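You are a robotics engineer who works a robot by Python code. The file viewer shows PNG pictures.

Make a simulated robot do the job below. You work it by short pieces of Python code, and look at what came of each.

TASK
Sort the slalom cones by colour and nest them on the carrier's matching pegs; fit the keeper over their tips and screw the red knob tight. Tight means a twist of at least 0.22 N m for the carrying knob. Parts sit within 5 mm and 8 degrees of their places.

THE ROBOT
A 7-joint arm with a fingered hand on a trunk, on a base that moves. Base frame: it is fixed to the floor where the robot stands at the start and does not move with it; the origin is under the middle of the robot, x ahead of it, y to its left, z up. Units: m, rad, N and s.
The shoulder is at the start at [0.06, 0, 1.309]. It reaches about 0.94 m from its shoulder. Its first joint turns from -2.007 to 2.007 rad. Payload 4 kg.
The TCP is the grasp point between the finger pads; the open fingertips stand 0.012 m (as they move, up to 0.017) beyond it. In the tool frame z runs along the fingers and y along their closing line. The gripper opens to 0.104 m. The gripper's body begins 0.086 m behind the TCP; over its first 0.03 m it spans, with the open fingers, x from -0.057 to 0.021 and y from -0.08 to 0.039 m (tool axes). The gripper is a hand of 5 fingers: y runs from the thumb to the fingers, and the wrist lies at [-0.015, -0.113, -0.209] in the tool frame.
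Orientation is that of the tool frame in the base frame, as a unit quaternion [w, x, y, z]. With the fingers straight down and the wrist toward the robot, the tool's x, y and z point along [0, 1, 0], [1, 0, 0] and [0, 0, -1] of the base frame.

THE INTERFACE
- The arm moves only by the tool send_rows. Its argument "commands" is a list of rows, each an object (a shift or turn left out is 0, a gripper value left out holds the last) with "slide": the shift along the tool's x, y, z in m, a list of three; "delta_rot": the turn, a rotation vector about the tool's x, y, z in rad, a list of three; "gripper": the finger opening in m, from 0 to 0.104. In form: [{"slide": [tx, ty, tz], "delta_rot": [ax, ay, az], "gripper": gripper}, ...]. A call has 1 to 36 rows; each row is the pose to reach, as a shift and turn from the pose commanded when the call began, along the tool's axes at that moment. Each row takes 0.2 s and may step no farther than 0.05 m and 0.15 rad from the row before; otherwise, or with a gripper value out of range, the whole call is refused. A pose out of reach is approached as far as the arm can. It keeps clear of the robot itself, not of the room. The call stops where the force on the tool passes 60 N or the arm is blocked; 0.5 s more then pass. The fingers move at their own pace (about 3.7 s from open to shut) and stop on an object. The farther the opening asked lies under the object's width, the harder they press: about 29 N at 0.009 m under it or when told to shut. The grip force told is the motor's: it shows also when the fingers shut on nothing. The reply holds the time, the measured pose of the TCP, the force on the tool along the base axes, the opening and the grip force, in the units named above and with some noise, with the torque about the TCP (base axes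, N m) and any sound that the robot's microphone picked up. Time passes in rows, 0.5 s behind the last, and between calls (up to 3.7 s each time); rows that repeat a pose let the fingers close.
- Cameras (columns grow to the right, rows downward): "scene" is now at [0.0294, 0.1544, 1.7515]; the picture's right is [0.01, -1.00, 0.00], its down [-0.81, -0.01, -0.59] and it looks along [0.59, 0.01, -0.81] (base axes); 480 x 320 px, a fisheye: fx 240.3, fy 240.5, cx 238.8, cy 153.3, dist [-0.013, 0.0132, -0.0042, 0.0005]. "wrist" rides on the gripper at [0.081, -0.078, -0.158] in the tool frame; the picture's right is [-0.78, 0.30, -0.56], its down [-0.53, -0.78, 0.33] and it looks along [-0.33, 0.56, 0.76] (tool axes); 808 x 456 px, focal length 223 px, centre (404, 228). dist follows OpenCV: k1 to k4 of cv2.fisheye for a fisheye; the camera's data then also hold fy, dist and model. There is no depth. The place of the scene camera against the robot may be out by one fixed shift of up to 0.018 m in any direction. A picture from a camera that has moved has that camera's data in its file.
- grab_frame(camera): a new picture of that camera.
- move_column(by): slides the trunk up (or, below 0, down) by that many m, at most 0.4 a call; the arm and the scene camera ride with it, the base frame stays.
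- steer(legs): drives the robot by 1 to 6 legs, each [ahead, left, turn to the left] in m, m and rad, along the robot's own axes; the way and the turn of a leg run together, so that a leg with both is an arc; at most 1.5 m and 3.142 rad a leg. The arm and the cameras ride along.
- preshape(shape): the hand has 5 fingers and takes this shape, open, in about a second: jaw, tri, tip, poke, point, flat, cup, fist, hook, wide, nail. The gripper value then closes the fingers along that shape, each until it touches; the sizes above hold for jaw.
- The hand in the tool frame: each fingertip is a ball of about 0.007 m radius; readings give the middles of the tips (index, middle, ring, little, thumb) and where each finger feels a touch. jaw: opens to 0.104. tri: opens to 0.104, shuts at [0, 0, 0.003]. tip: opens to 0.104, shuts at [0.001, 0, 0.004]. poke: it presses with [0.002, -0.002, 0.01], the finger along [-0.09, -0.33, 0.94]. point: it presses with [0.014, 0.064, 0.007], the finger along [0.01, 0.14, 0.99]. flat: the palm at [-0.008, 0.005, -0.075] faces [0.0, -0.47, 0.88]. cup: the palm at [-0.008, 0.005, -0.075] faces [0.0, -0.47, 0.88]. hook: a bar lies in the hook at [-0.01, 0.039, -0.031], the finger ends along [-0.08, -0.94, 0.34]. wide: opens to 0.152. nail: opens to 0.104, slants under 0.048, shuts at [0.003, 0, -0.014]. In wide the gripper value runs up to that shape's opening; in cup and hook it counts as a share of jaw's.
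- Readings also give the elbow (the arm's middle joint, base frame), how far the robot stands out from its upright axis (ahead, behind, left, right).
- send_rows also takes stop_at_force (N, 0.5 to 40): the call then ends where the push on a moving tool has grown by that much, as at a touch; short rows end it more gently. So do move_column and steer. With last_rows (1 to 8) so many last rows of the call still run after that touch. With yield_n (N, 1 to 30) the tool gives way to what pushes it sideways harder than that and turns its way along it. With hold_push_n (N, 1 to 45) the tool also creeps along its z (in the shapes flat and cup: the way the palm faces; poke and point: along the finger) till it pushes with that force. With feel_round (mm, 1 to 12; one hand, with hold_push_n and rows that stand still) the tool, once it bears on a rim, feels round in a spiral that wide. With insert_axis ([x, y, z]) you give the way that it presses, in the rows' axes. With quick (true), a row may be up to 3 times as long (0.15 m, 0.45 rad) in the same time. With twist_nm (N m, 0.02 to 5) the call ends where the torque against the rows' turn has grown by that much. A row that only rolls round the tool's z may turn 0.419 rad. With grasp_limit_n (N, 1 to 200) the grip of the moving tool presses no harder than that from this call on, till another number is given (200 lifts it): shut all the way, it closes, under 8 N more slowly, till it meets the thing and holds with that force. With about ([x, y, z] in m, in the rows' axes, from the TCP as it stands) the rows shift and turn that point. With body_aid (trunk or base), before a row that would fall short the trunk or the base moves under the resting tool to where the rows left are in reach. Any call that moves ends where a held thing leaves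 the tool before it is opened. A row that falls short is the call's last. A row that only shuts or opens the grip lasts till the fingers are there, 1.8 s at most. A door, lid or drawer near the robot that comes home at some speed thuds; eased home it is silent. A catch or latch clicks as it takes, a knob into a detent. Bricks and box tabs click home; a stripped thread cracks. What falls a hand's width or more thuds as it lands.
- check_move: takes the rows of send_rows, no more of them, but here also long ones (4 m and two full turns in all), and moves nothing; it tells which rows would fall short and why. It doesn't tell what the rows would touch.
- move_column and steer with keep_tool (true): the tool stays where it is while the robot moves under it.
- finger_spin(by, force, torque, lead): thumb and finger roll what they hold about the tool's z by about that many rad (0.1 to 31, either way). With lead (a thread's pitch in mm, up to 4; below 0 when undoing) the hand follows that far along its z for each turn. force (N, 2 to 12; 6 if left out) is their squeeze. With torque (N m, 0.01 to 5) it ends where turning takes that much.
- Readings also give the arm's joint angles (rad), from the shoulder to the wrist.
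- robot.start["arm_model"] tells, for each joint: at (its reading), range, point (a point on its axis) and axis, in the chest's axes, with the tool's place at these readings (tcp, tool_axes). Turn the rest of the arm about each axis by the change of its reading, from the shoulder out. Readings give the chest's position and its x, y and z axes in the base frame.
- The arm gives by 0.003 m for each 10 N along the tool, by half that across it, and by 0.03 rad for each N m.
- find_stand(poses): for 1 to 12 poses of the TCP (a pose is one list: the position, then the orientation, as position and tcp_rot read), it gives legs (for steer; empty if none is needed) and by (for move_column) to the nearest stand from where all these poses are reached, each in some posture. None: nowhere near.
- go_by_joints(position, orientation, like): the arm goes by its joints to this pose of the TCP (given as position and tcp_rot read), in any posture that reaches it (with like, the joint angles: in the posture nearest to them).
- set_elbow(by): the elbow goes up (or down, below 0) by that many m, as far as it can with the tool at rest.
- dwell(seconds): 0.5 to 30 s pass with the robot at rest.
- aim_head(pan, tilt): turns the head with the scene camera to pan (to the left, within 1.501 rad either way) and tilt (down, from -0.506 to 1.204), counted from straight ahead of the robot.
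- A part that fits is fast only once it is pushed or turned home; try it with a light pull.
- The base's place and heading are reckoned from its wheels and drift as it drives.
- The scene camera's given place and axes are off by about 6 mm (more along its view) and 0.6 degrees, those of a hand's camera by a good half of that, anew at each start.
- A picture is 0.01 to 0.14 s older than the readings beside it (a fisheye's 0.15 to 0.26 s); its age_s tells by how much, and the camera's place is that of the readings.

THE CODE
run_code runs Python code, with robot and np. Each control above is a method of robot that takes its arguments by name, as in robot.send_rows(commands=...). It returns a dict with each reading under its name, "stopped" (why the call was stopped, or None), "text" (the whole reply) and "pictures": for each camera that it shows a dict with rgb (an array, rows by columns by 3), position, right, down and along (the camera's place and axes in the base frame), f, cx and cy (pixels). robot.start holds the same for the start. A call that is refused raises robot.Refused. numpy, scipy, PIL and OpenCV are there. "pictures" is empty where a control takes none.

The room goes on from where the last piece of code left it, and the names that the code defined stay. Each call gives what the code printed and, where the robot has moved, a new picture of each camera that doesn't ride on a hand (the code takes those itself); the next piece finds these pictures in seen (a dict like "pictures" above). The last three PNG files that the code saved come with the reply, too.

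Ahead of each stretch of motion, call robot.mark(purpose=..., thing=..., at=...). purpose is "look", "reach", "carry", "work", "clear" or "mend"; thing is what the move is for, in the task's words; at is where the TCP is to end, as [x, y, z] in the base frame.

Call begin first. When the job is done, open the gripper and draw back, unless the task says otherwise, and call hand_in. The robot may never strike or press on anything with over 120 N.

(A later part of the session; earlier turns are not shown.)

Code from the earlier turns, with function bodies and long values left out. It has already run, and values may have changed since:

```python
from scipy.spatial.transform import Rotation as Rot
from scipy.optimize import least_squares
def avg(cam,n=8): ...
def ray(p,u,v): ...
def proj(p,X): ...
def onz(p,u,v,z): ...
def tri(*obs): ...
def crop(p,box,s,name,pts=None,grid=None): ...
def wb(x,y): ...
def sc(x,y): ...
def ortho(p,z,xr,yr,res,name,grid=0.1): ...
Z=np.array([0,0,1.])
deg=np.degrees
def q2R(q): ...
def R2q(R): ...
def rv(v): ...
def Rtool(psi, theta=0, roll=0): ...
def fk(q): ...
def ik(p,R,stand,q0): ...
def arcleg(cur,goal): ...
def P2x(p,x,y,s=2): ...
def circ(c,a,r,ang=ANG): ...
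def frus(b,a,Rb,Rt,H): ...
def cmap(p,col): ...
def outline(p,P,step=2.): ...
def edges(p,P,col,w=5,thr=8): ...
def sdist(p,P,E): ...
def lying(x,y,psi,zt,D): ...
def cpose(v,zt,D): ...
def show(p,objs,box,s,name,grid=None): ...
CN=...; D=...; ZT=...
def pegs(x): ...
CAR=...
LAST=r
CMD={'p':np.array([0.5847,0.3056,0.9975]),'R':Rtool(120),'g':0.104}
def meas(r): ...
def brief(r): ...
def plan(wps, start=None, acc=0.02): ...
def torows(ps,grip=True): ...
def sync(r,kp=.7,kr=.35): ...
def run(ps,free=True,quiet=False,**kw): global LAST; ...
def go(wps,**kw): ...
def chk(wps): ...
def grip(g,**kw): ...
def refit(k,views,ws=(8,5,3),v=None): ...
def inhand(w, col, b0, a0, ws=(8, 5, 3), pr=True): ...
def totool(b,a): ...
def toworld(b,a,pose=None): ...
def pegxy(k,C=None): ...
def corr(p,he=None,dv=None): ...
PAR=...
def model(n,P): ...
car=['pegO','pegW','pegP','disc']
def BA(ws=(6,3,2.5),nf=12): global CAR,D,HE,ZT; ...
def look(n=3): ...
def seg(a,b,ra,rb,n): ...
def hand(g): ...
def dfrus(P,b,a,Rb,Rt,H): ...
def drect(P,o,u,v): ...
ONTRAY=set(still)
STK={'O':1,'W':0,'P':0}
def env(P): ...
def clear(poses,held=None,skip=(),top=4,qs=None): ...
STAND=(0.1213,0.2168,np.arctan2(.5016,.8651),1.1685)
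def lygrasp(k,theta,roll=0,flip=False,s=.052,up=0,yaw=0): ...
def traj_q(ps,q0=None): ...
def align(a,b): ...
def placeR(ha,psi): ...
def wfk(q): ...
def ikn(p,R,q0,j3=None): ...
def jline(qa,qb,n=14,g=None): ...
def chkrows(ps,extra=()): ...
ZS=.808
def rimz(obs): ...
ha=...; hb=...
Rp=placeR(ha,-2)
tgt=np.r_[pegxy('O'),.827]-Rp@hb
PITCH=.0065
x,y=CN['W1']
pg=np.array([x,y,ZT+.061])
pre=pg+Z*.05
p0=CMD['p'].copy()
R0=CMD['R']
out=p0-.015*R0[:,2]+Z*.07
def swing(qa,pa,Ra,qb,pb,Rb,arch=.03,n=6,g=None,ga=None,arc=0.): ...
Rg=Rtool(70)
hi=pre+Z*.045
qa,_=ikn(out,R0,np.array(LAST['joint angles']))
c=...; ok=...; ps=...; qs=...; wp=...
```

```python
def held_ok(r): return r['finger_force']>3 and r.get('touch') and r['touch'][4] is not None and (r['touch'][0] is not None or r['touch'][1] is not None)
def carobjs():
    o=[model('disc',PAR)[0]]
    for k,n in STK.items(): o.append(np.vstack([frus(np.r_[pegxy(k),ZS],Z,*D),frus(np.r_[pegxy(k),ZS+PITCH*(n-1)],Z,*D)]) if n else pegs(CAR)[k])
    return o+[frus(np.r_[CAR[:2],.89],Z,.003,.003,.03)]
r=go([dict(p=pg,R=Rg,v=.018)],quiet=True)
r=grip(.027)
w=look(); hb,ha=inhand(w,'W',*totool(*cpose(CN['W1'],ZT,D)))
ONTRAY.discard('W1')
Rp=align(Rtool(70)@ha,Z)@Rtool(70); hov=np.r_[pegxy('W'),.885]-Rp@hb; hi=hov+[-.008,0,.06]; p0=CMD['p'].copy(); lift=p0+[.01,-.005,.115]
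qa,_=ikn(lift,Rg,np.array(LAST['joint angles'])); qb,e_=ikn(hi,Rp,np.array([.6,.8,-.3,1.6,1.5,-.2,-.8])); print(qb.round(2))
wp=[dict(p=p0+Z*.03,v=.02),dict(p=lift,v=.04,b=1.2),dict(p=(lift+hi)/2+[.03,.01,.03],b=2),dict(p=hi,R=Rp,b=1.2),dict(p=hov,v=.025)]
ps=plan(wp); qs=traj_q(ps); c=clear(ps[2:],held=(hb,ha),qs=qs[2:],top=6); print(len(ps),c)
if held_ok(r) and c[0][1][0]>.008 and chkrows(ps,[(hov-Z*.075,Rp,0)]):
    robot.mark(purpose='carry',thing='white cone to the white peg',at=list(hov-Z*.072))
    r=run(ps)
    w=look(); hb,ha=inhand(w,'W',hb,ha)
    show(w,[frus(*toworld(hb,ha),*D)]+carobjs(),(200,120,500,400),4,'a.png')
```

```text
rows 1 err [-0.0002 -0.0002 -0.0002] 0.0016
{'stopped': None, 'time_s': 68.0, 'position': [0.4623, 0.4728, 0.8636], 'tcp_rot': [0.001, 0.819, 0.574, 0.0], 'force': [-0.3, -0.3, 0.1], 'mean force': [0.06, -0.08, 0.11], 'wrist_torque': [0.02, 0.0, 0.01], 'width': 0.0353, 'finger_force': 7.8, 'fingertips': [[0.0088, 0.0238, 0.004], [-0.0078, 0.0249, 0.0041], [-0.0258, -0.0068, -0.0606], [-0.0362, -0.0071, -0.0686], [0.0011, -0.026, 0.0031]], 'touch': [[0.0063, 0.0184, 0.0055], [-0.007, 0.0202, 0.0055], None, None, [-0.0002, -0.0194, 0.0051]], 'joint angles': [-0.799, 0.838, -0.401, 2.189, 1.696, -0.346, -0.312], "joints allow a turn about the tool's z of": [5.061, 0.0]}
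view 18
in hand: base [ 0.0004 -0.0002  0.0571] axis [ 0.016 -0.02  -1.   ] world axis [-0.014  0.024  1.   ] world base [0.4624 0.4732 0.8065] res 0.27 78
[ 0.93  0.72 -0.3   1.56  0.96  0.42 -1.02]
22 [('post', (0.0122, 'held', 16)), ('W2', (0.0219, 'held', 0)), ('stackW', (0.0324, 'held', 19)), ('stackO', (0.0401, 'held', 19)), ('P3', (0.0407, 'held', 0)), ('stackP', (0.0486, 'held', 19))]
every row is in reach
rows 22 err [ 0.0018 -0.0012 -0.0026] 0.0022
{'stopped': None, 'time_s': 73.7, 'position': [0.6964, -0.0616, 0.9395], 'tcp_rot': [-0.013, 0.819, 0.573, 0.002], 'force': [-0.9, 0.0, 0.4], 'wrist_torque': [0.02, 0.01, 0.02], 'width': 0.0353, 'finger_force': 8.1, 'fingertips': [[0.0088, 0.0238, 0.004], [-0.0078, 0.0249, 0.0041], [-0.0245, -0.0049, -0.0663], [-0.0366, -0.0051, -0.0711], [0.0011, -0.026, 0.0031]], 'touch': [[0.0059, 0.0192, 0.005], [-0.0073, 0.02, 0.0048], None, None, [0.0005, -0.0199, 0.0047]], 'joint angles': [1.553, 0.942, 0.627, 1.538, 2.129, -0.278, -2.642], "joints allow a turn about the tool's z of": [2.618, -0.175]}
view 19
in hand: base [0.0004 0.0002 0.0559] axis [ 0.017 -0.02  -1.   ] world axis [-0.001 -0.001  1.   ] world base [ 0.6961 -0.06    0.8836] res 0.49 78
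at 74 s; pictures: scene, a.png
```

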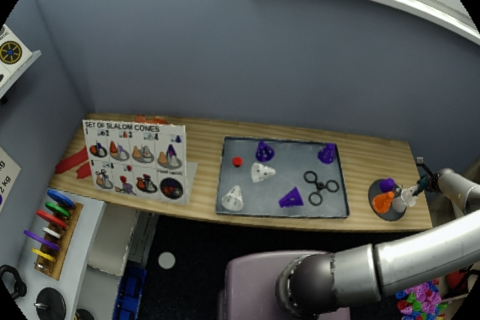

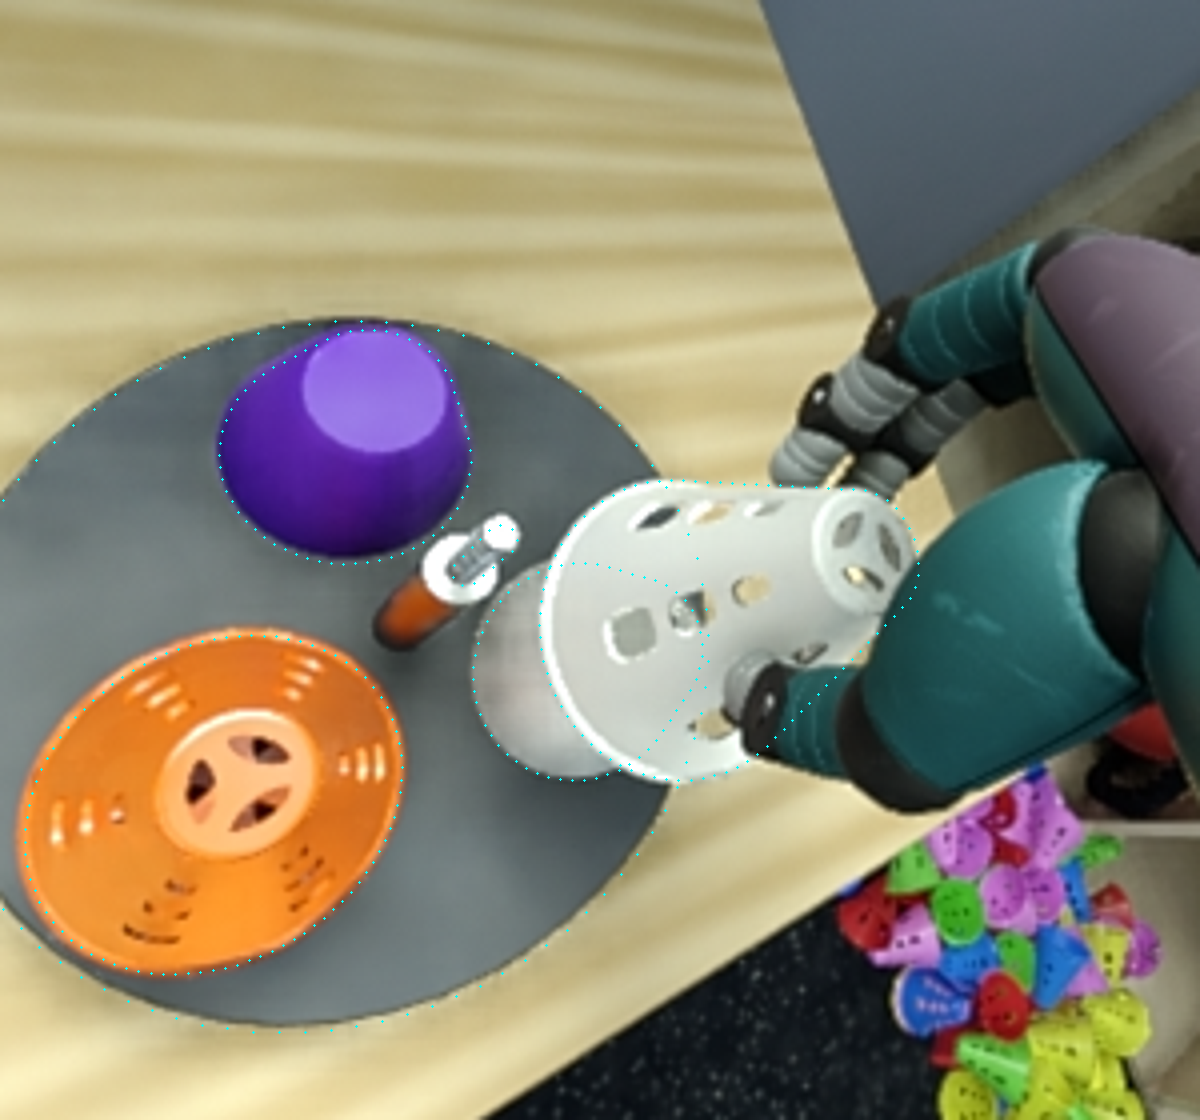

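```python
tgt=np.r_[pegxy('W'),.815]-Rp@hb
r=go([dict(p=tgt+Z*.03,R=Rp,v=.02),dict(p=tgt,v=.012)]); STK['W']=1
w=look(); show(w,carobjs(),(150,100,500,420),4,'a.png')
for k in ('W2','W3'):
  for flip in (False,True):
    for th,ro in ((25,0),(35,0),(35,6),(45,0)):
        p_,R_=lygrasp(k,th,ro,flip,s=.05,up=.001,yaw=-6 if flip else 6); q,e_=ik(p_,R_,STAND,np.array([0,1,0,1.6,.5,1.2,-1 if flip else 1.5]))
        print(k,flip,th,ro,q.round(2),round(e_,3),clear([(p_,R_,.06)],qs=[q],top=5))
```

```text
rows 7 err [0.0001 0.001  0.0005] 0.0025
{'stopped': None, 'time_s': 75.4, 'position': [0.6943, -0.0592, 0.8714], 'tcp_rot': [-0.014, 0.819, 0.574, 0.001], 'force': [-0.1, -0.3, -0.4], 'wrist_torque': [-0.04, -0.02, -0.03], 'width': 0.0353, 'finger_force': 7.7, 'fingertips': [[0.0088, 0.0238, 0.004], [-0.0078, 0.0249, 0.0041], [-0.0245, -0.0049, -0.0663], [-0.0366, -0.0051, -0.0711], [0.0011, -0.026, 0.0031]], 'touch': [[0.0055, 0.0188, 0.0048], [-0.0071, 0.0199, 0.0053], None, None, [0.0001, -0.0204, 0.0051]], 'joint angles': [1.396, 1.023, 0.386, 1.52, 2.08, -0.087, -2.512], "joints allow a turn about the tool's z of": [2.618, -0.175]}
view 20
W2 False 25 0 [-0.    1.29 -0.    1.04  0.14  1.56  2.63] 0.0 [('W2', (0.0051, 'ring', 0)), ('bench', (0.0103, 'index', 0)), ('P2', (0.0226, 'thumb', 0)), ('P3', (0.0566, 'index', 0)), ('knob', (0.077, 'thumb', 0))]
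W2 False 35 0 [ 0.05  1.36 -0.    0.95  0.22  1.66  2.49] 0.0 [('W2', (0.0059, 'thumb', 0)), ('bench', (0.0091, 'index', 0)), ('P2', (0.0211, 'thumb', 0)), ('P3', (0.0533, 'index', 0)), ('rim', (0.0612, 'camera', 0))]
W2 False 35 6 [ 0.06  1.28 -0.    1.09  0.25  1.52  2.45] 0.0 [('bench', (0.0055, 'index', 0)), ('W2', (0.006, 'thumb', 0)), ('P2', (0.0248, 'thumb', 0)), ('P3', (0.0497, 'index', 0)), ('rim', (0.0748, 'camera', 0))]
W2 False 45 0 [ 0.1   1.44 -0.    0.84  0.29  1.79  2.38] 0.0 [('W2', (0.006, 'thumb', 0)), ('bench', (0.008, 'index', 0)), ('P2', (0.0176, 'thumb', 0)), ('rim', (0.0311, 'camera', 0)), ('P3', (0.0507, 'index', 0))]
W2 True 25 0 [ 0.21  1.01  0.    1.94  2.14  0.64 -2.25] 0.0 [('W2', (0.0058, 'thumb', 0)), ('bench', (0.0103, 'middle', 0)), ('P2', (0.02, 'middle', 0)), ('P3', (0.0482, 'wrist', 0)), ('knob', (0.0756, 'index', 0))]
W2 True 35 0 [ 0.29  1.08  0.    1.87  1.94  0.78 -2.05] 0.0 [('W2', (0.0059, 'thumb', 0)), ('bench', (0.0091, 'middle', 0)), ('P2', (0.0191, 'middle', 0)), ('P3', (0.035, 'wrist', 0)), ('knob', (0.0762, 'index', 0))]
W2 True 35 6 [ 0.27  1.06  0.    1.82  1.76  0.69 -1.84] 0.0 [('bench', (0.0055, 'middle', 0)), ('W2', (0.006, 'thumb', 0)), ('P2', (0.0164, 'middle', 0)), ('P3', (0.0481, 'wrist', 0)), ('knob', (0.075, 'index', 0))]
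W2 True 45 0 [ 0.35  1.16  0.    1.8   1.81  0.92 -1.9 ] 0.0 [('W2', (0.006, 'thumb', 0)), ('bench', (0.008, 'middle', 0)), ('P2', (0.0181, 'middle', 0)), ('P3', (0.0246, 'wrist', 0)), ('keeper', (0.0758, 'wrist', 0))]
W3 False 25 0 [-0.53  1.17 -0.    1.35 -0.29  1.35  2.24] 0.0 [('W3', (0.0051, 'ring', 0)), ('bench', (0.0103, 'index', 0)), ('leaflet', (0.013, 'wrist', 0)), ('rim', (0.0139, 'thumb', 0)), ('W2', (0.0331, 'index', 0))]
W3 False 35 0 [-0.49  1.25 -0.    1.21 -0.24  1.52  2.08] 0.0 [('W3', (0.0059, 'thumb', 0)), ('bench', (0.0091, 'index', 0)), ('rim', (0.0137, 'thumb', 0)), ('leaflet', (0.0274, 'wrist', 0)), ('W2', (0.0279, 'index', 0))]
W3 False 35 6 [-0.46  1.21 -0.    1.28 -0.19  1.42  2.04] 0.0 [('bench', (0.0055, 'index', 0)), ('W3', (0.006, 'thumb', 0)), ('rim', (0.0164, 'thumb', 0)), ('W2', (0.0246, 'index', 0)), ('leaflet', (0.044, 'wrist', 0))]
W3 False 45 0 [-0.46  1.36 -0.    1.05 -0.2   1.69  1.95] 0.0 [('W3', (0.006, 'thumb', 0)), ('bench', (0.008, 'index', 0)), ('rim', (0.0129, 'thumb', 0)), ('W2', (0.0235, 'index', 0)), ('leaflet', (0.0423, 'forearm', 0))]
W3 True 25 0 [-0.05  1.07  0.    1.72  1.11  0.87 -2.01] 0.0 [('W3', (0.0058, 'thumb', 0)), ('bench', (0.0103, 'middle', 0)), ('rim', (0.013, 'index', 0)), ('W2', (0.0292, 'palm', 0)), ('knob', (0.0417, 'little', 0))]
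W3 True 35 0 [-0.02  1.15  0.    1.59  1.    1.03 -1.83] 0.0 [('W3', (0.0059, 'thumb', 0)), ('bench', (0.0091, 'middle', 0)), ('W2', (0.0101, 'palm', 0)), ('rim', (0.0138, 'index', 0)), ('knob', (0.0278, 'palm', 0))]
W3 True 35 6 [-0.06  1.13  0.    1.57  0.9   0.99 -1.71] 0.0 [('bench', (0.0055, 'middle', 0)), ('W3', (0.006, 'thumb', 0)), ('rim', (0.0104, 'index', 0)), ('W2', (0.0189, 'palm', 0)), ('knob', (0.0261, 'palm', 0))]
W3 True 45 0 [-0.    1.25  0.    1.45  0.94  1.2  -1.68] 0.0 [('W2', (-0.009, 'palm', 0)), ('W3', (0.006, 'thumb', 0)), ('bench', (0.008, 'middle', 0)), ('knob', (0.0122, 'palm', 0)), ('rim', (0.0136, 'middle', 0))]
at 75 s; pictures: scene, a.png
```

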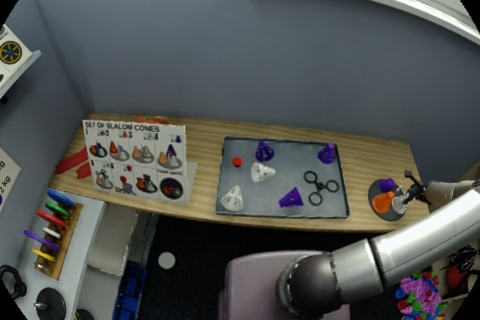

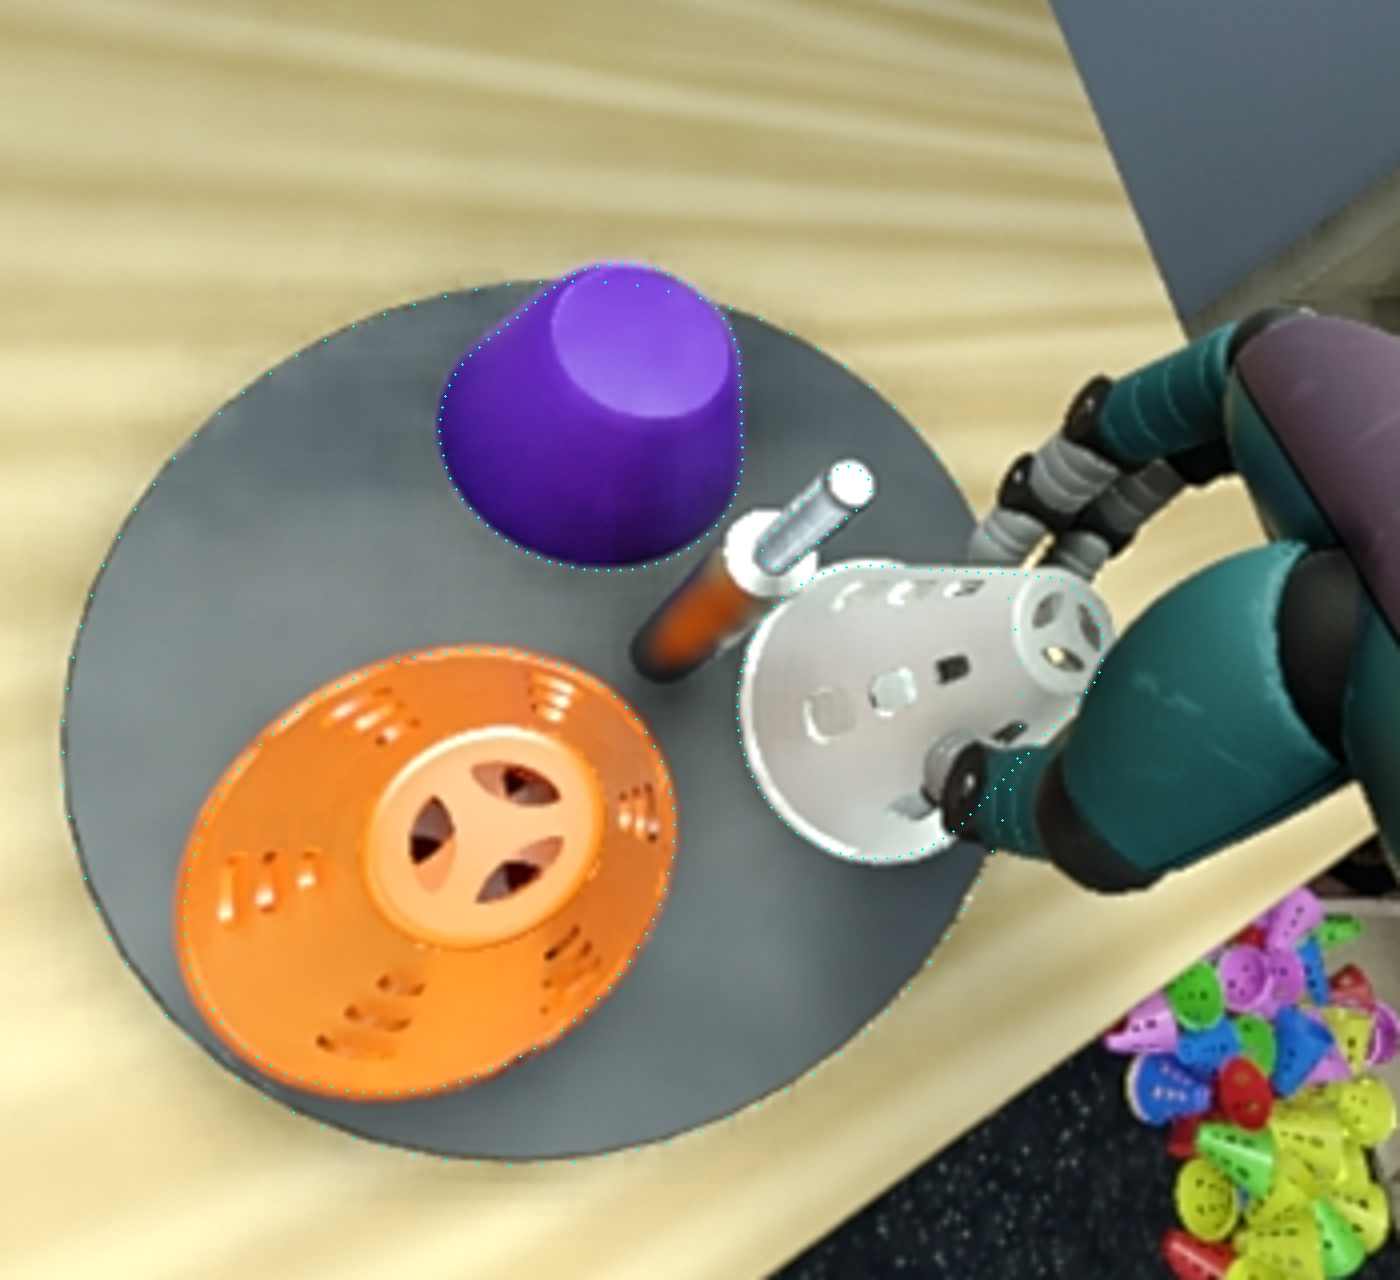

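```python
def placeR2(ha,A):
    phi=deg(np.arctan2(ha[0],-ha[2])); R=Rtool(A if phi>0 else A+180,-phi); return align(R@ha,Z)@R
for flip in (False,True):
    p_,R_=lygrasp('W2',40,0,flip,s=.05,up=.001,yaw=-6 if flip else 6); b,a=cpose(CN['W2'],ZT,D); b_,a_=R_.T@(b-p_),R_.T@a
    for A in (15,30,45,60):
        Rp_=placeR2(a_,A); t_=np.r_[pegxy('W'),.819]-Rp_@b_
        for seed in ([1,1.2,0,1.5,-1,-1.2,1.4],[1,1.2,0,1.5,-1,1.2,-.5],[1,1.2,0,1.5,2,-1.2,-2.5]):
            q,e_=ikn(t_,Rp_,np.array(seed)); print(flip,A,q.round(2),round(e_,3),end=' | ')
        print(clear([(t_,Rp_,.056)],qs=[q]))
```

```text
False 15 [ 1.21  1.28 -0.    1.73 -0.26 -1.2   1.29] 0.0 | False 15 [ 0.34  1.79 -1.    1.73 -2.86  1.19 -0.77] 0.0 | False 15 [ 1.26  1.28  0.05  1.73  2.86  1.19 -1.9 ] 0.0 | [('stackW', (0.0075, 'thumb', 0)), ('post', (0.014, 'thumb', 0)), ('stackO', (0.0234, 'thumb', 0)), ('disc', (0.025, 'little', 0))]
False 30 [ 1.34  1.3  -0.    1.62 -0.68 -1.15  1.4 ] 0.0 | False 30 [ 1.34  1.3   0.    1.62  2.46  1.15 -1.74] 0.0 | False 30 [ 1.34  1.3   0.    1.62  2.46  1.15 -1.74] 0.0 | [('stackW', (0.0075, 'thumb', 0)), ('post', (0.0222, 'thumb', 0)), ('disc', (0.0267, 'little', 0)), ('stackO', (0.0303, 'thumb', 0))]
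False 45 [ 1.42  1.34 -0.    1.43 -1.09 -1.14  1.59] 0.0 | False 45 [ 1.42  1.34  0.    1.43  2.05  1.14 -1.55] 0.0 | False 45 [ 1.42  1.34  0.    1.43  2.05  1.14 -1.55] 0.0 | [('stackW', (0.0075, 'thumb', 0)), ('disc', (0.0284, 'little', 0)), ('post', (0.0313, 'thumb', 0)), ('stackO', (0.0339, 'thumb', 0))]
False 60 [ 1.45  1.42 -0.    1.18 -1.44 -1.21  1.81] 0.0 | False 60 [ 1.45  1.42  0.    1.18  1.7   1.21 -1.33] 0.0 | False 60 [ 1.45  1.42  0.    1.18  1.7   1.21 -1.33] 0.0 | [('stackW', (0.0075, 'thumb', 0)), ('disc', (0.0297, 'little', 0)), ('bench', (0.0344, 'little', 0)), ('stackO', (0.0401, 'thumb', 0))]
True 15 [ 1.44  1.49 -0.    0.85 -1.95 -1.61 -0.5 ] 0.0 | True 15 [ 1.44  1.49  0.    0.85 -1.95 -1.61 -0.5 ] 0.0 | True 15 [ 1.89  2.    1.66  0.85 -0.6   1.41 -3.  ] 0.0 | [('stackW', (0.0075, 'thumb', 0)), ('post', (0.0108, 'middle', 0)), ('stackO', (0.021, 'index', 0)), ('disc', (0.0445, 'index', 0))]
True 30 [ 1.41  1.73 -0.    0.32 -2.06 -1.91 -0.32] 0.0 | True 30 [ 1.41  1.73  0.    0.32 -2.06 -1.91 -0.32] 0.0 | True 30 [ 1.57  1.87  1.38  0.32  2.86 -1.83 -0.11] 0.0 | [('stackW', (0.0075, 'thumb', 0)), ('post', (0.0176, 'middle', 0)), ('stackO', (0.0286, 'index', 0)), ('disc', (0.0445, 'index', 0))]
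True 45 [ 1.42  1.81  0.72  0.14 -2.86 -2.01 -0.27] 0.142 | True 45 [ 1.42  1.81  0.72  0.14 -2.86 -2.01 -0.27] 0.142 | True 45 [ 1.45  1.85  1.29  0.14  2.86 -2.01 -0.23] 0.142 | [('stackW', (0.0075, 'thumb', 0)), ('post', (0.0261, 'middle', 0)), ('stackO', (0.0334, 'index', 0)), ('bench', (0.0444, 'camera', 0))]
True 60 [ 1.41  1.73  0.56  0.24 -2.86 -2.01 -0.42] 0.311 | True 60 [ 1.41  1.73  0.56  0.24 -2.86 -2.01 -0.42] 0.311 | True 60 [ 1.45  1.78  1.15  0.24  2.86 -2.01 -0.34] 0.311 | [('stackW', (0.0075, 'thumb', 0)), ('bench', (0.0189, 'camera', 0)), ('post', (0.035, 'middle', 0)), ('stackO', (0.0402, 'index', 0))]
at 75 s; pictures: none, as the robot has not moved
```

```python
def route(head,pb,Rb,tail,seeds,extra=(),held=None,g0=None,skipn=0,minc=.005,order=('swing','direct'),arch=.03):
    pa=np.array(head[-1]['p']); Ra=head[-1].get('R',CMD['R']); qa,_=ikn(pa,Ra,np.array(LAST['joint angles'])); cands=[]
    for kind in order:
        if kind=='direct': cands.append(('direct',[dict(p=(pa+pb)/2+Z*arch,R=Ra@rv(.5*Rot.from_matrix(Ra.T@Rb).as_rotvec()),b=2),dict(p=pb,R=Rb,b=1.2)]))
        else:
            for sd in seeds:
                qb,e_=ikn(pb,Rb,np.array(sd,float))
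                for arc in (0,.6,1.): cands.append(('swing %s arc %s'%(qb.round(2),arc),swing(qa,pa,Ra,qb,pb,Rb,arc=arc,arch=arch)))
    for name,mid in cands:
        wp=head+mid+tail; ps=plan(wp,dict(CMD,g=g0 or CMD['g'])); qs=traj_q(ps); c=clear(ps[skipn:],held=held,qs=qs[skipn:],top=5); print(name,len(ps),c)
        if c[0][1][0]>minc and chkrows(ps,extra): return wp
pg,Rg=lygrasp('W2',42,0,s=.05,up=.001,yaw=6); pre=pg-.025*Rg[:,2]+Z*.03; hi=pre+Z*.05
p0=CMD['p'].copy()
wp=route([dict(p=p0+Z*.095,g=.06,v=.033,b=1.2)],hi,Rg,[dict(p=pre,v=.025)],[[0,1.1,0,1,.3,1.7,2.4]],extra=[(pg,Rg,0)],g0=.05,order=('direct','swing'))
if wp:
    robot.mark(purpose='clear',thing='first white cone',at=list(p0))
    grip(.05,quiet=True)
    robot.mark(purpose='reach',thing='lying white cone',at=list(pg))
    r=go(wp)
    w=look(); v=refit('W2',[w])
    show(w,[frus(*cpose(CN[k],ZT,D),*D) for k in ONTRAY],(0,0,808,456),2,'a.png')
```

```text
direct 22 [('stackW', (0.0111, 'thumb', 0)), ('post', (0.0305, 'middle', 5)), ('W2', (0.0325, 'index', 21)), ('P2', (0.0329, 'thumb', 21)), ('stackO', (0.0515, 'thumb', 0))]
every row is in reach
rows 22 err [-0.001  -0.0004  0.001 ] 0.0036
{'stopped': None, 'time_s': 82.4, 'position': [0.5611, 0.4972, 0.8758], 'tcp_rot': [-0.129, 0.872, -0.334, -0.333], 'force': [-0.5, -0.6, 0.2], 'wrist_torque': [-0.02, 0.0, 0.0], 'width': 0.0592, 'finger_force': 0.1, 'fingertips': [[0.0088, 0.0371, 0.0044], [-0.009, 0.0373, 0.0039], [-0.0252, -0.0074, -0.0548], [-0.0377, -0.0079, -0.0621], [0.0001, -0.038, 0.0027]], 'joint angles': [0.468, 1.47, 0.866, 0.944, 2.691, -1.836, -0.337], "joints allow a turn about the tool's z of": [3.316, -2.967]}
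view 21
W2 [0.5109 0.5495] [-49.7] was [0.5164 0.5454] [-48.] res 0.64 47
at 82 s; pictures: scene, a.png
```

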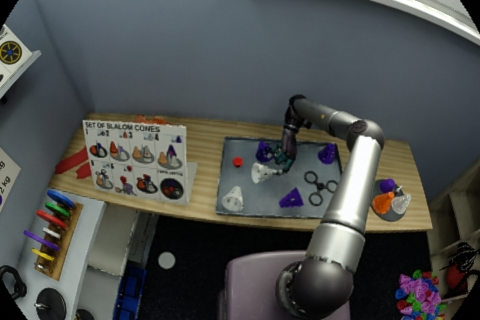

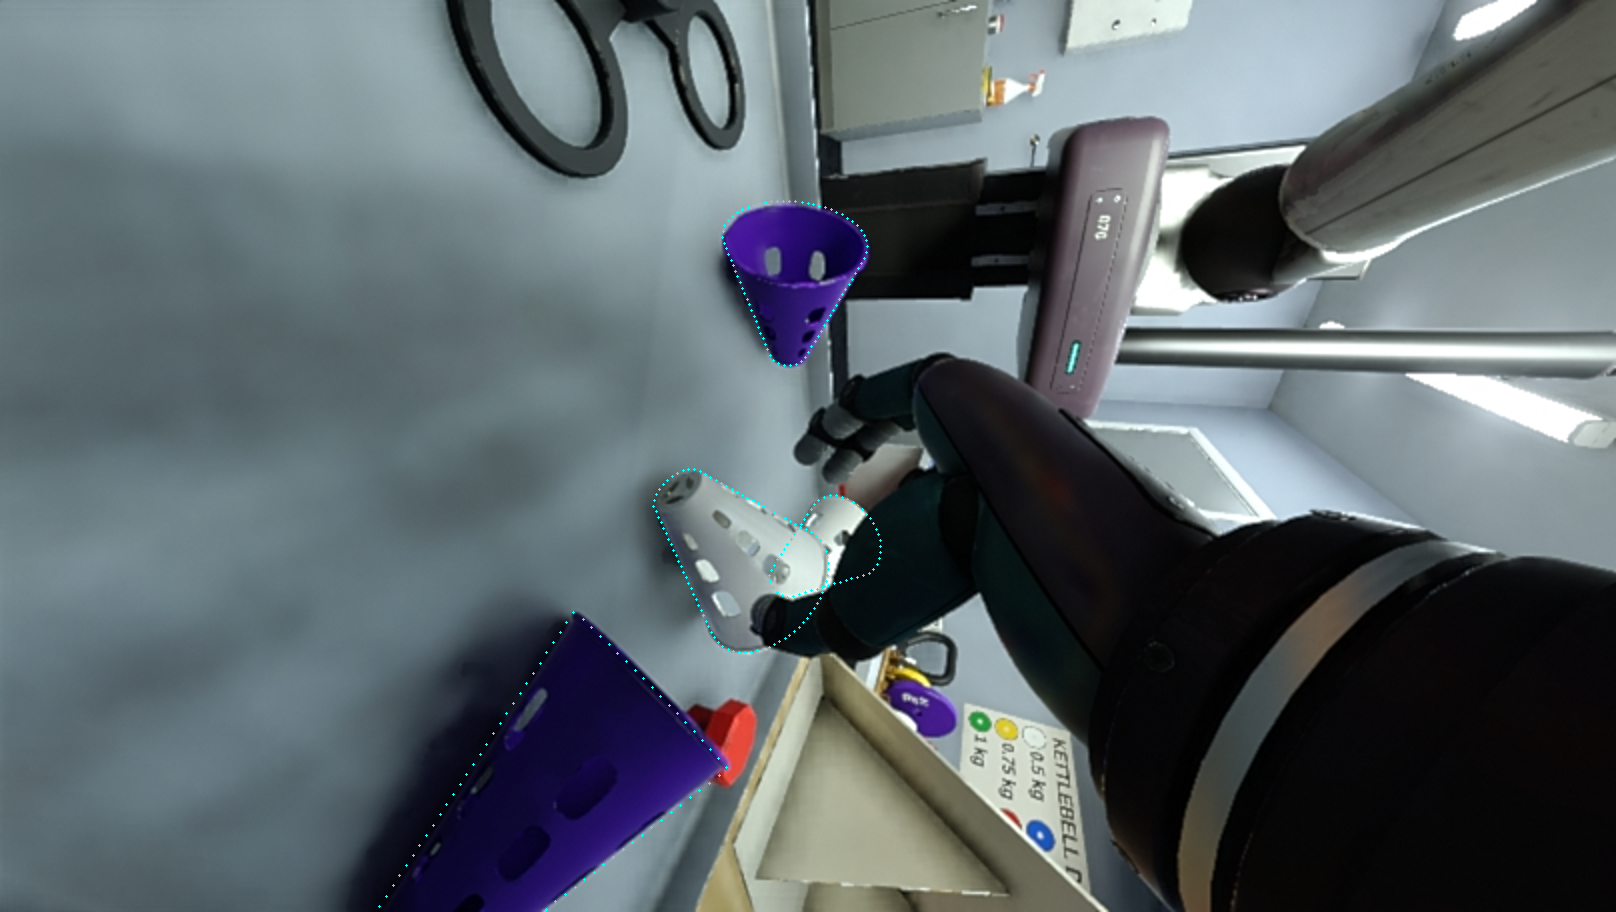

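```python
r=go([dict(p=pg,R=Rg,v=.015)])
if np.linalg.norm(r['force'])<3 and not r['off']:
    r=grip(.031)
    w=look(); hb0,ha0=totool(*cpose(CN['W2'],ZT,D)); print(hb0.round(4),ha0.round(3)); hb,ha=inhand(w,'W',hb0,ha0,ws=(5,3))
    show(w,[frus(*toworld(hb,ha),*D)],(280,150,540,380),5,'a.png'); show(w,[frus(*toworld(hb0,ha0),*D)],(280,150,540,380),5,'b.png')
```

```text
rows 6 err [-0.0002 -0.0001 -0.0007] 0.0034
{'stopped': None, 'time_s': 83.9, 'position': [0.5495, 0.5087, 0.8255], 'tcp_rot': [-0.128, 0.872, -0.334, -0.333], 'force': [-1.1, -0.7, 0.7], 'wrist_torque': [0.0, 0.04, -0.01], 'width': 0.0592, 'finger_force': 0.2, 'fingertips': [[0.0088, 0.0371, 0.0044], [-0.009, 0.0373, 0.0039], [-0.0252, -0.0074, -0.0548], [-0.0377, -0.0079, -0.0621], [0.0001, -0.038, 0.0027]], 'joint angles': [0.447, 1.588, 0.916, 0.895, 2.601, -1.794, -0.323], "joints allow a turn about the tool's z of": [3.491, -2.967]}
rows 1 err [-0.0001  0.0001 -0.0002] 0.0033
{'stopped': None, 'time_s': 85.1, 'position': [0.5495, 0.5088, 0.8255], 'tcp_rot': [-0.129, 0.873, -0.334, -0.333], 'force': [-0.5, -0.3, -0.7], 'mean force': [-0.02, -0.08, 0.14], 'wrist_torque': [-0.01, 0.02, -0.01], 'width': 0.0409, 'finger_force': 8.4, 'fingertips': [[0.0086, 0.0243, 0.0037], [-0.0094, 0.0274, 0.0041], [-0.025, -0.0075, -0.0602], [-0.036, -0.0074, -0.0655], [-0.0005, -0.0277, 0.0032]], 'touch': [[0.0066, 0.0203, 0.0026], [-0.0094, 0.0234, 0.0037], None, None, [-0.0019, -0.0234, 0.0038]], 'joint angles': [0.447, 1.588, 0.916, 0.895, 2.601, -1.794, -0.323], "joints allow a turn about the tool's z of": [3.491, -2.967]}
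view 22
[-0.0452 -0.0052  0.0232] [ 0.91   0.101 -0.402]
in hand: base [-0.0465 -0.0067  0.0221] axis [ 0.906  0.104 -0.409] world axis [ 0.637 -0.711 -0.299] world base [0.5172 0.5468 0.84  ] res 0.28 47
at 85 s; pictures: scene, a.png, b.png
```

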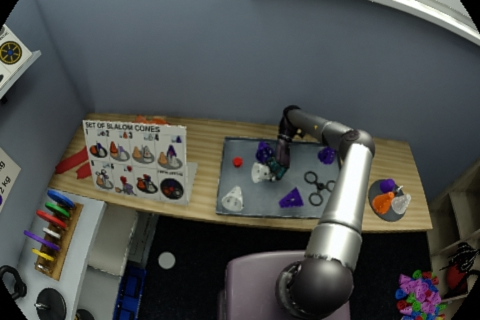

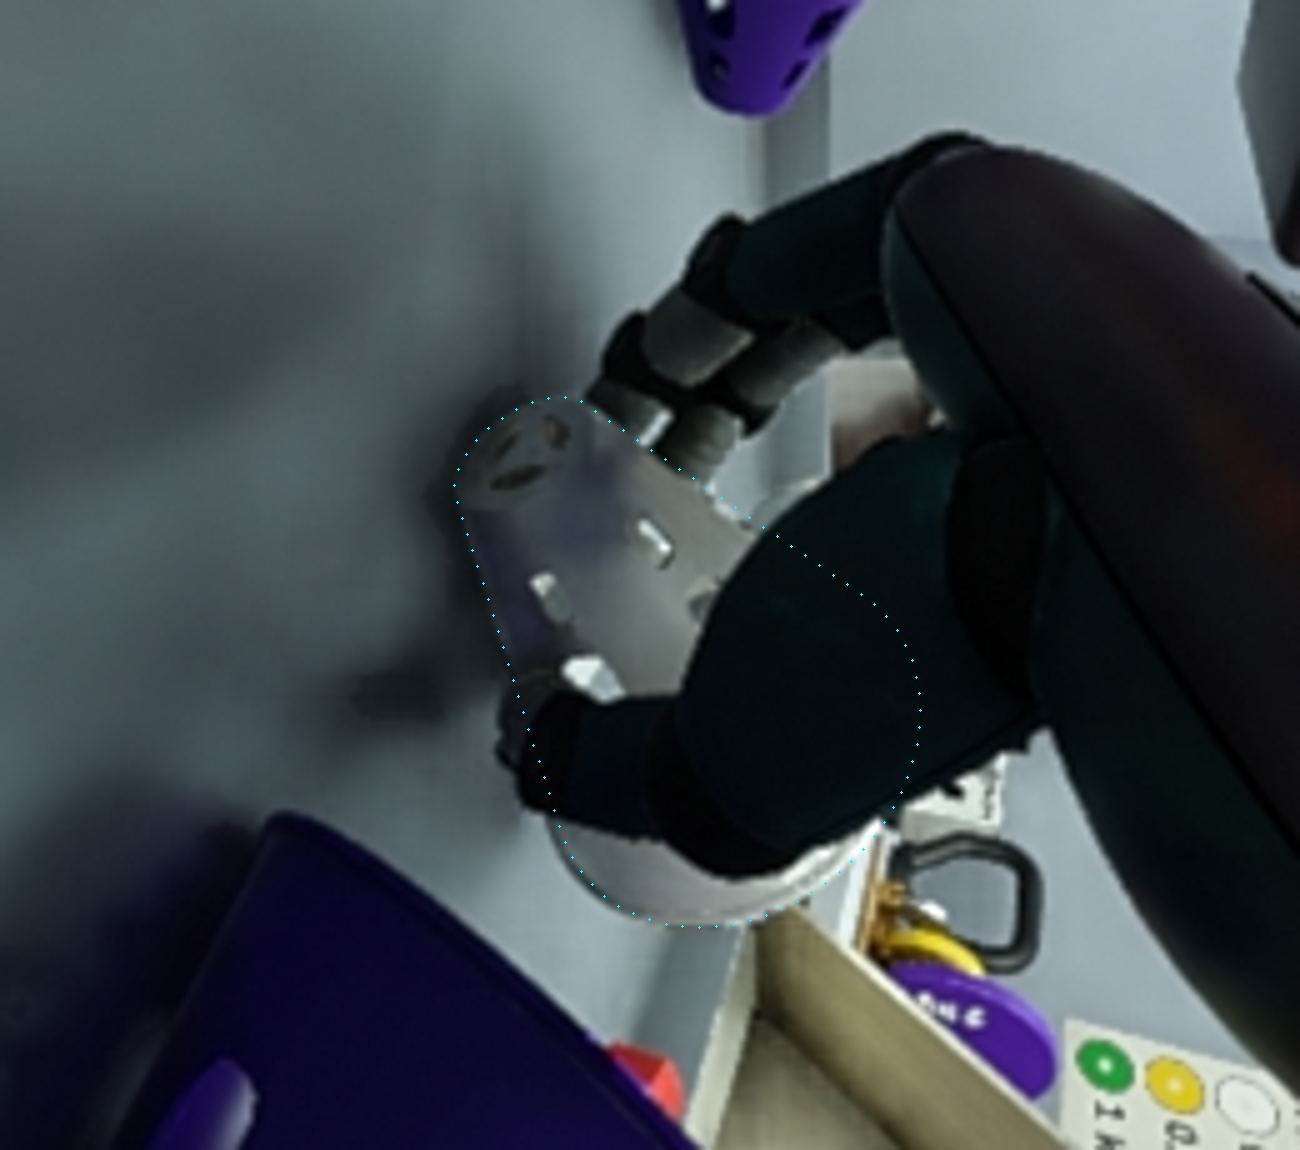

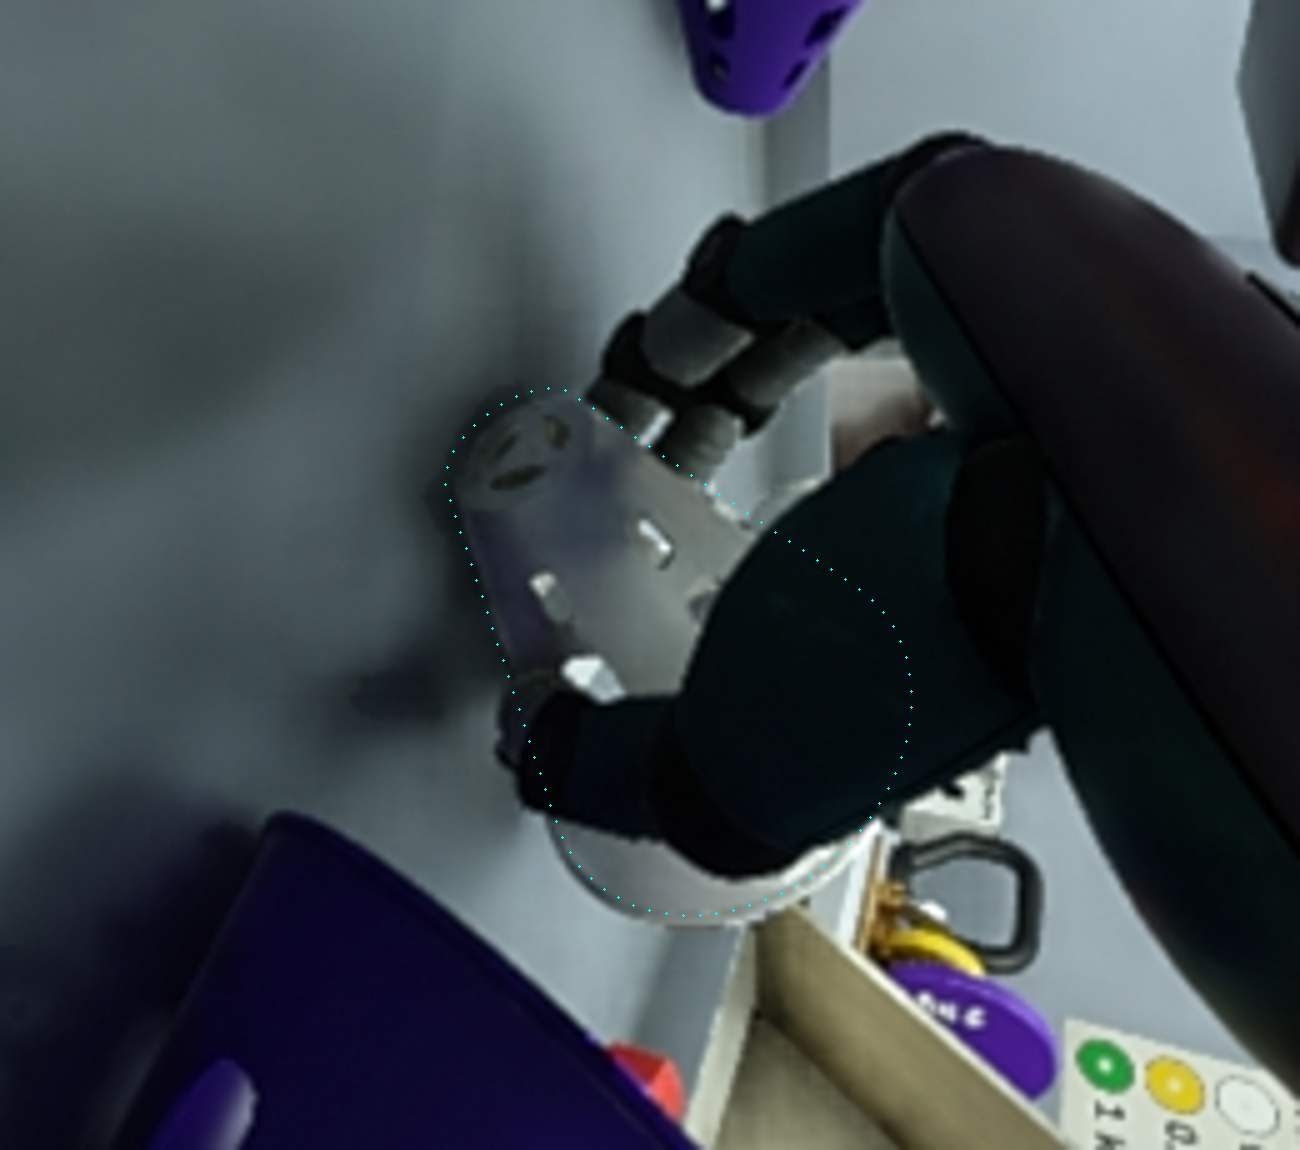

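```python
ONTRAY.discard('W2')
Rp=placeR(ha,48); hov=np.r_[pegxy('W'),.903]-Rp@hb; hi=hov+[-.012,0,.045]; p0=CMD['p'].copy()
wp=route([dict(p=p0+Z*.025,v=.015),dict(p=p0+[0,-.01,.13],v=.037,b=1.2)],hi,Rp,[dict(p=hov,v=.022)],[[1.4,1.2,.3,1.5,2.05,1.14,-1.55],[1.4,1.2,0,1.5,-1.1,-1.14,1.55]],extra=[(hov-Z*.088,Rp,0)],held=(hb,ha),skipn=3,minc=.008)
if wp:
    robot.mark(purpose='carry',thing='second white cone to the white peg',at=list(hov-Z*.085))
    r=go(wp)
    w=look(); hb,ha=inhand(w,'W',hb,ha,ws=(5,3))
    show(w,[frus(*toworld(hb,ha),*D)]+carobjs(),(280,150,600,440),4,'a.png')
```

```text
swing [ 1.66  1.02  0.3   1.62  1.76  0.89 -1.46] arc 0 26 [('post', (0.0144, 'held', 20)), ('stackW', (0.0289, 'held', 22)), ('stackO', (0.0452, 'held', 15)), ('stackP', (0.0603, 'held', 22)), ('P2', (0.0711, 'thumb', 0))]
would fall short: row 20 (row 20: joint 1 at its end (1 is at the shoulder); short by 0.028 m and 0.105 rad; another posture of the arm reaches the last pose; with body_aid the robot looks for a place from which the rows are in reach)
swing [ 1.66  1.02  0.3   1.62  1.76  0.89 -1.46] arc 0.6 27 [('post', (0.0145, 'held', 21)), ('stackW', (0.0289, 'held', 23)), ('stackO', (0.0453, 'held', 23)), ('stackP', (0.0603, 'held', 23)), ('P2', (0.0692, 'thumb', 0))]
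every row is in reach
rows 27 err [ 0.0003  0.0003 -0.0017] 0.0058
{'stopped': None, 'time_s': 92.5, 'position': [0.6945, -0.06, 0.9532], 'tcp_rot': [-0.182, 0.756, 0.365, 0.512], 'force': [0.2, -0.6, 0.5], 'wrist_torque': [0.02, 0.01, 0.02], 'width': 0.038, 'finger_force': 7.6, 'fingertips': [[0.0079, 0.0252, 0.0045], [-0.0094, 0.0274, 0.0041], [-0.0257, -0.0051, -0.0647], [-0.0368, -0.0051, -0.0707], [-0.0005, -0.0277, 0.0032]], 'touch': [[0.0067, 0.0206, 0.0037], [-0.0089, 0.0221, 0.005], None, None, [-0.0022, -0.0232, 0.0043]], 'joint angles': [1.464, 1.11, 0.066, 1.546, 1.916, 1.035, -1.47], "joints allow a turn about the tool's z of": [2.793, -1.92]}
view 23
in hand: base [-0.0446 -0.0052  0.0247] axis [ 0.876  0.103 -0.47 ] world axis [-0.042 -0.054  0.998] world base [ 0.6972 -0.0568  0.9021] res 0.29 67
at 93 s; pictures: scene, a.png
```

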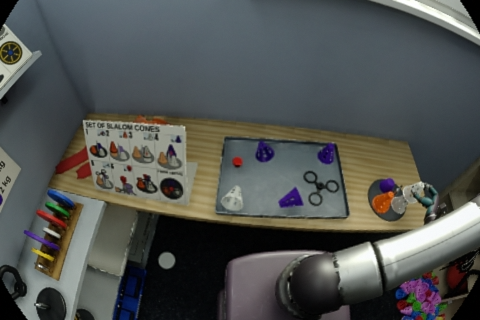

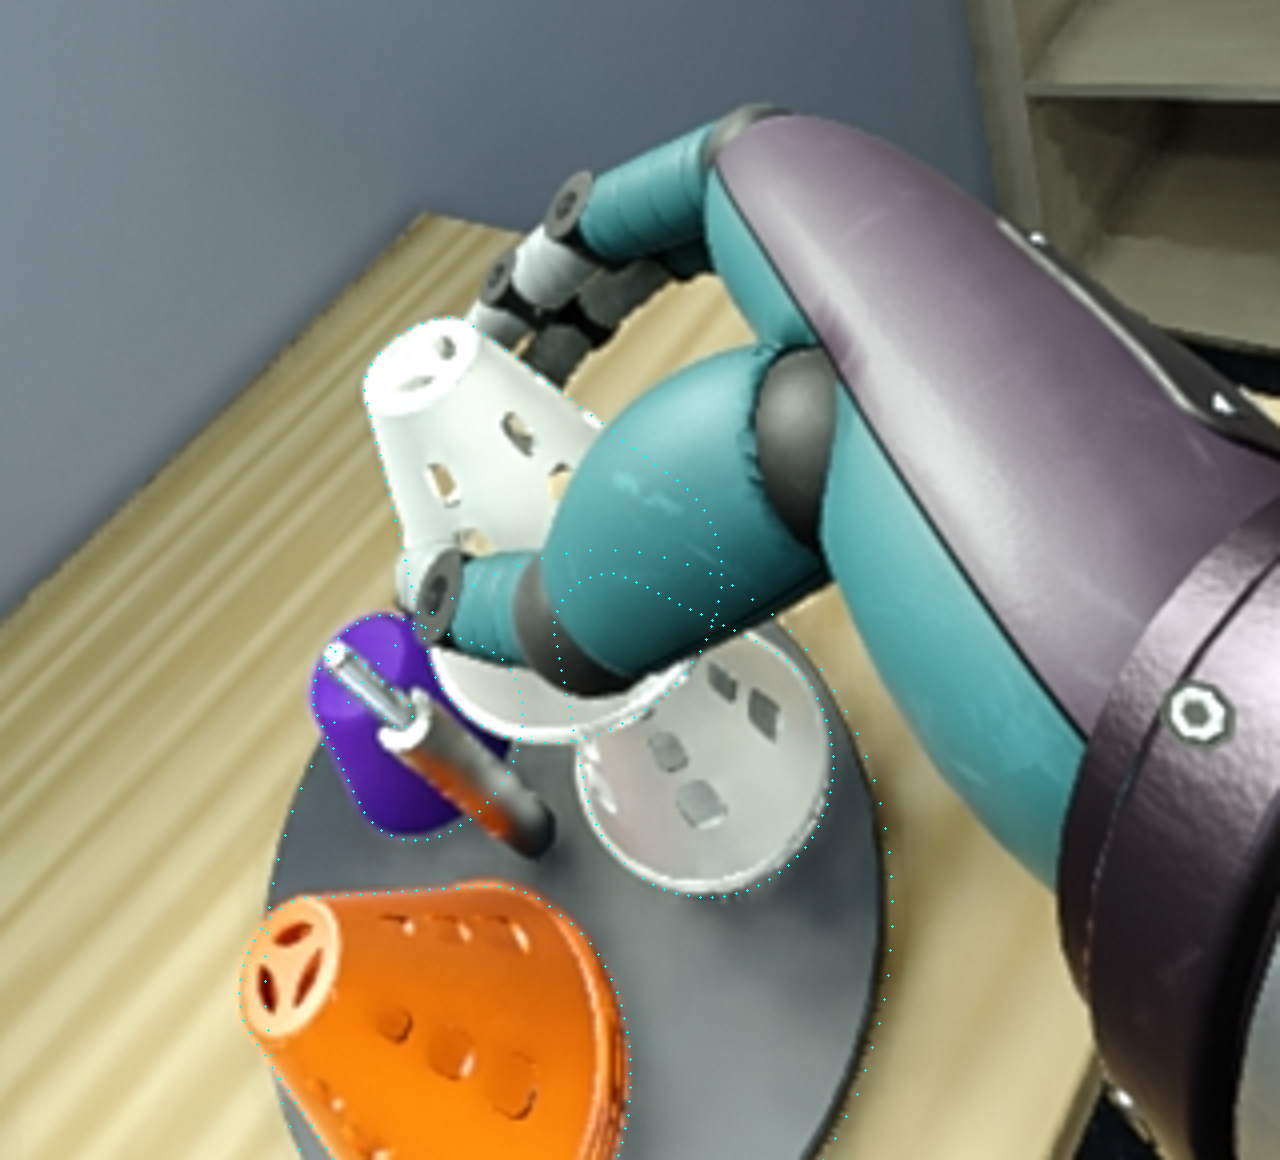

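```python
def nest(k,zb):
    Rp=align(CMD['R']@ha,Z)@CMD['R']; tgt=np.r_[pegxy(k),zb]-Rp@hb
    wp=[dict(p=tgt+Z*.05,R=Rp,v=.02),dict(p=tgt+Z*.015,v=.02),dict(p=tgt,v=.008)]
    ps=plan(wp); c=clear(ps,qs=traj_q(ps),skip=('stack'+k,)); print(c)
    assert c[0][1][0]>.004 and chkrows(ps)
    r=run(ps); STK[k]+=1
    w=look(); show(w,[frus(*toworld(hb,ha),*D)],(250,130,570,420),4,'a.png'); return r
r=nest('W',.820)
pg,Rg=lygrasp('W3',42,3,s=.05,up=.001,yaw=4); pre=pg-.025*Rg[:,2]+Z*.03; hi=pre+[.05,-.04,.045]
print(clear([(pg,Rg,.06)],qs=[ikn(pg,Rg,np.array([-.4,1.2,0,1.2,-.2,1.6,2.]))[0]],top=6))
p0=CMD['p'].copy(); out=p0-.015*CMD['R'][:,2]+Z*.09
wp=route([dict(p=out,g=.06,v=.033,b=1.2)],hi,Rg,[dict(p=pre,v=.025)],[[-.4,1.2,0,1.2,-.2,1.6,2.]],extra=[(pg,Rg,0)],g0=.056)
ps=plan(wp,dict(CMD,g=.056))
for j3 in (-.8,-.4,0,.5):
    qs=[ikn(p,R,np.array([-.4,1.2,j3,1.2,-.2,1.6,2.]))[0] for p,R,_ in ps[-10:]]; c=clear(ps[-10:],qs=qs,top=12); print(j3,[x for x in c if x[0]=='leaflet'])
```

```text
[('post', (0.0316, 'thumb', 6)), ('disc', (0.0357, 'little', 6)), ('bench', (0.0423, 'little', 6)), ('stackO', (0.0442, 'thumb', 6))]
every row is in reach
rows 7 err [-0.0003 -0.0004  0.0003] 0.0015
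{'stopped': None, 'time_s': 94.3, 'position': [0.6931, -0.0594, 0.8715], 'tcp_rot': [-0.169, 0.771, 0.375, 0.486], 'force': [-0.1, 0.7, 0.0], 'wrist_torque': [0.01, -0.01, -0.01], 'width': 0.0379, 'finger_force': 7.8, 'fingertips': [[0.0079, 0.0252, 0.0045], [-0.0094, 0.0274, 0.0041], [-0.0257, -0.0051, -0.0647], [-0.0368, -0.0051, -0.0707], [-0.0005, -0.0277, 0.0032]], 'touch': [[0.0068, 0.0204, 0.0038], [-0.0092, 0.0237, 0.0046], None, None, [-0.0025, -0.0231, 0.0037]], 'joint angles': [1.447, 1.288, 0.054, 1.447, 1.957, 1.019, -1.593], "joints allow a turn about the tool's z of": [2.793, -1.745]}
view 24
[('W3', (0.0058, 'middle', 0)), ('bench', (0.0065, 'index', 0)), ('rim', (0.0151, 'thumb', 0)), ('leaflet', (0.0506, 'forearm', 0)), ('knob', (0.0573, 'camera', 0)), ('P2', (0.1052, 'index', 0))]
swing [-0.31  1.12 -0.    1.16 -0.27  1.72  1.86] arc 0 37 [('stackW', (0.0111, 'thumb', 0)), ('post', (0.0274, 'middle', 6)), ('W3', (0.0315, 'index', 36)), ('stackO', (0.0356, 'middle', 10)), ('P3', (0.0381, 'index', 25))]
every row is in reach
-0.8 [('leaflet', (0.0363, 'forearm', 9))]
-0.4 [('leaflet', (0.0444, 'forearm', 9))]
0 [('leaflet', (0.0522, 'forearm', 9))]
0.5 [('leaflet', (0.0524, 'wrist', 9))]
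at 94 s; pictures: scene, a.png
```

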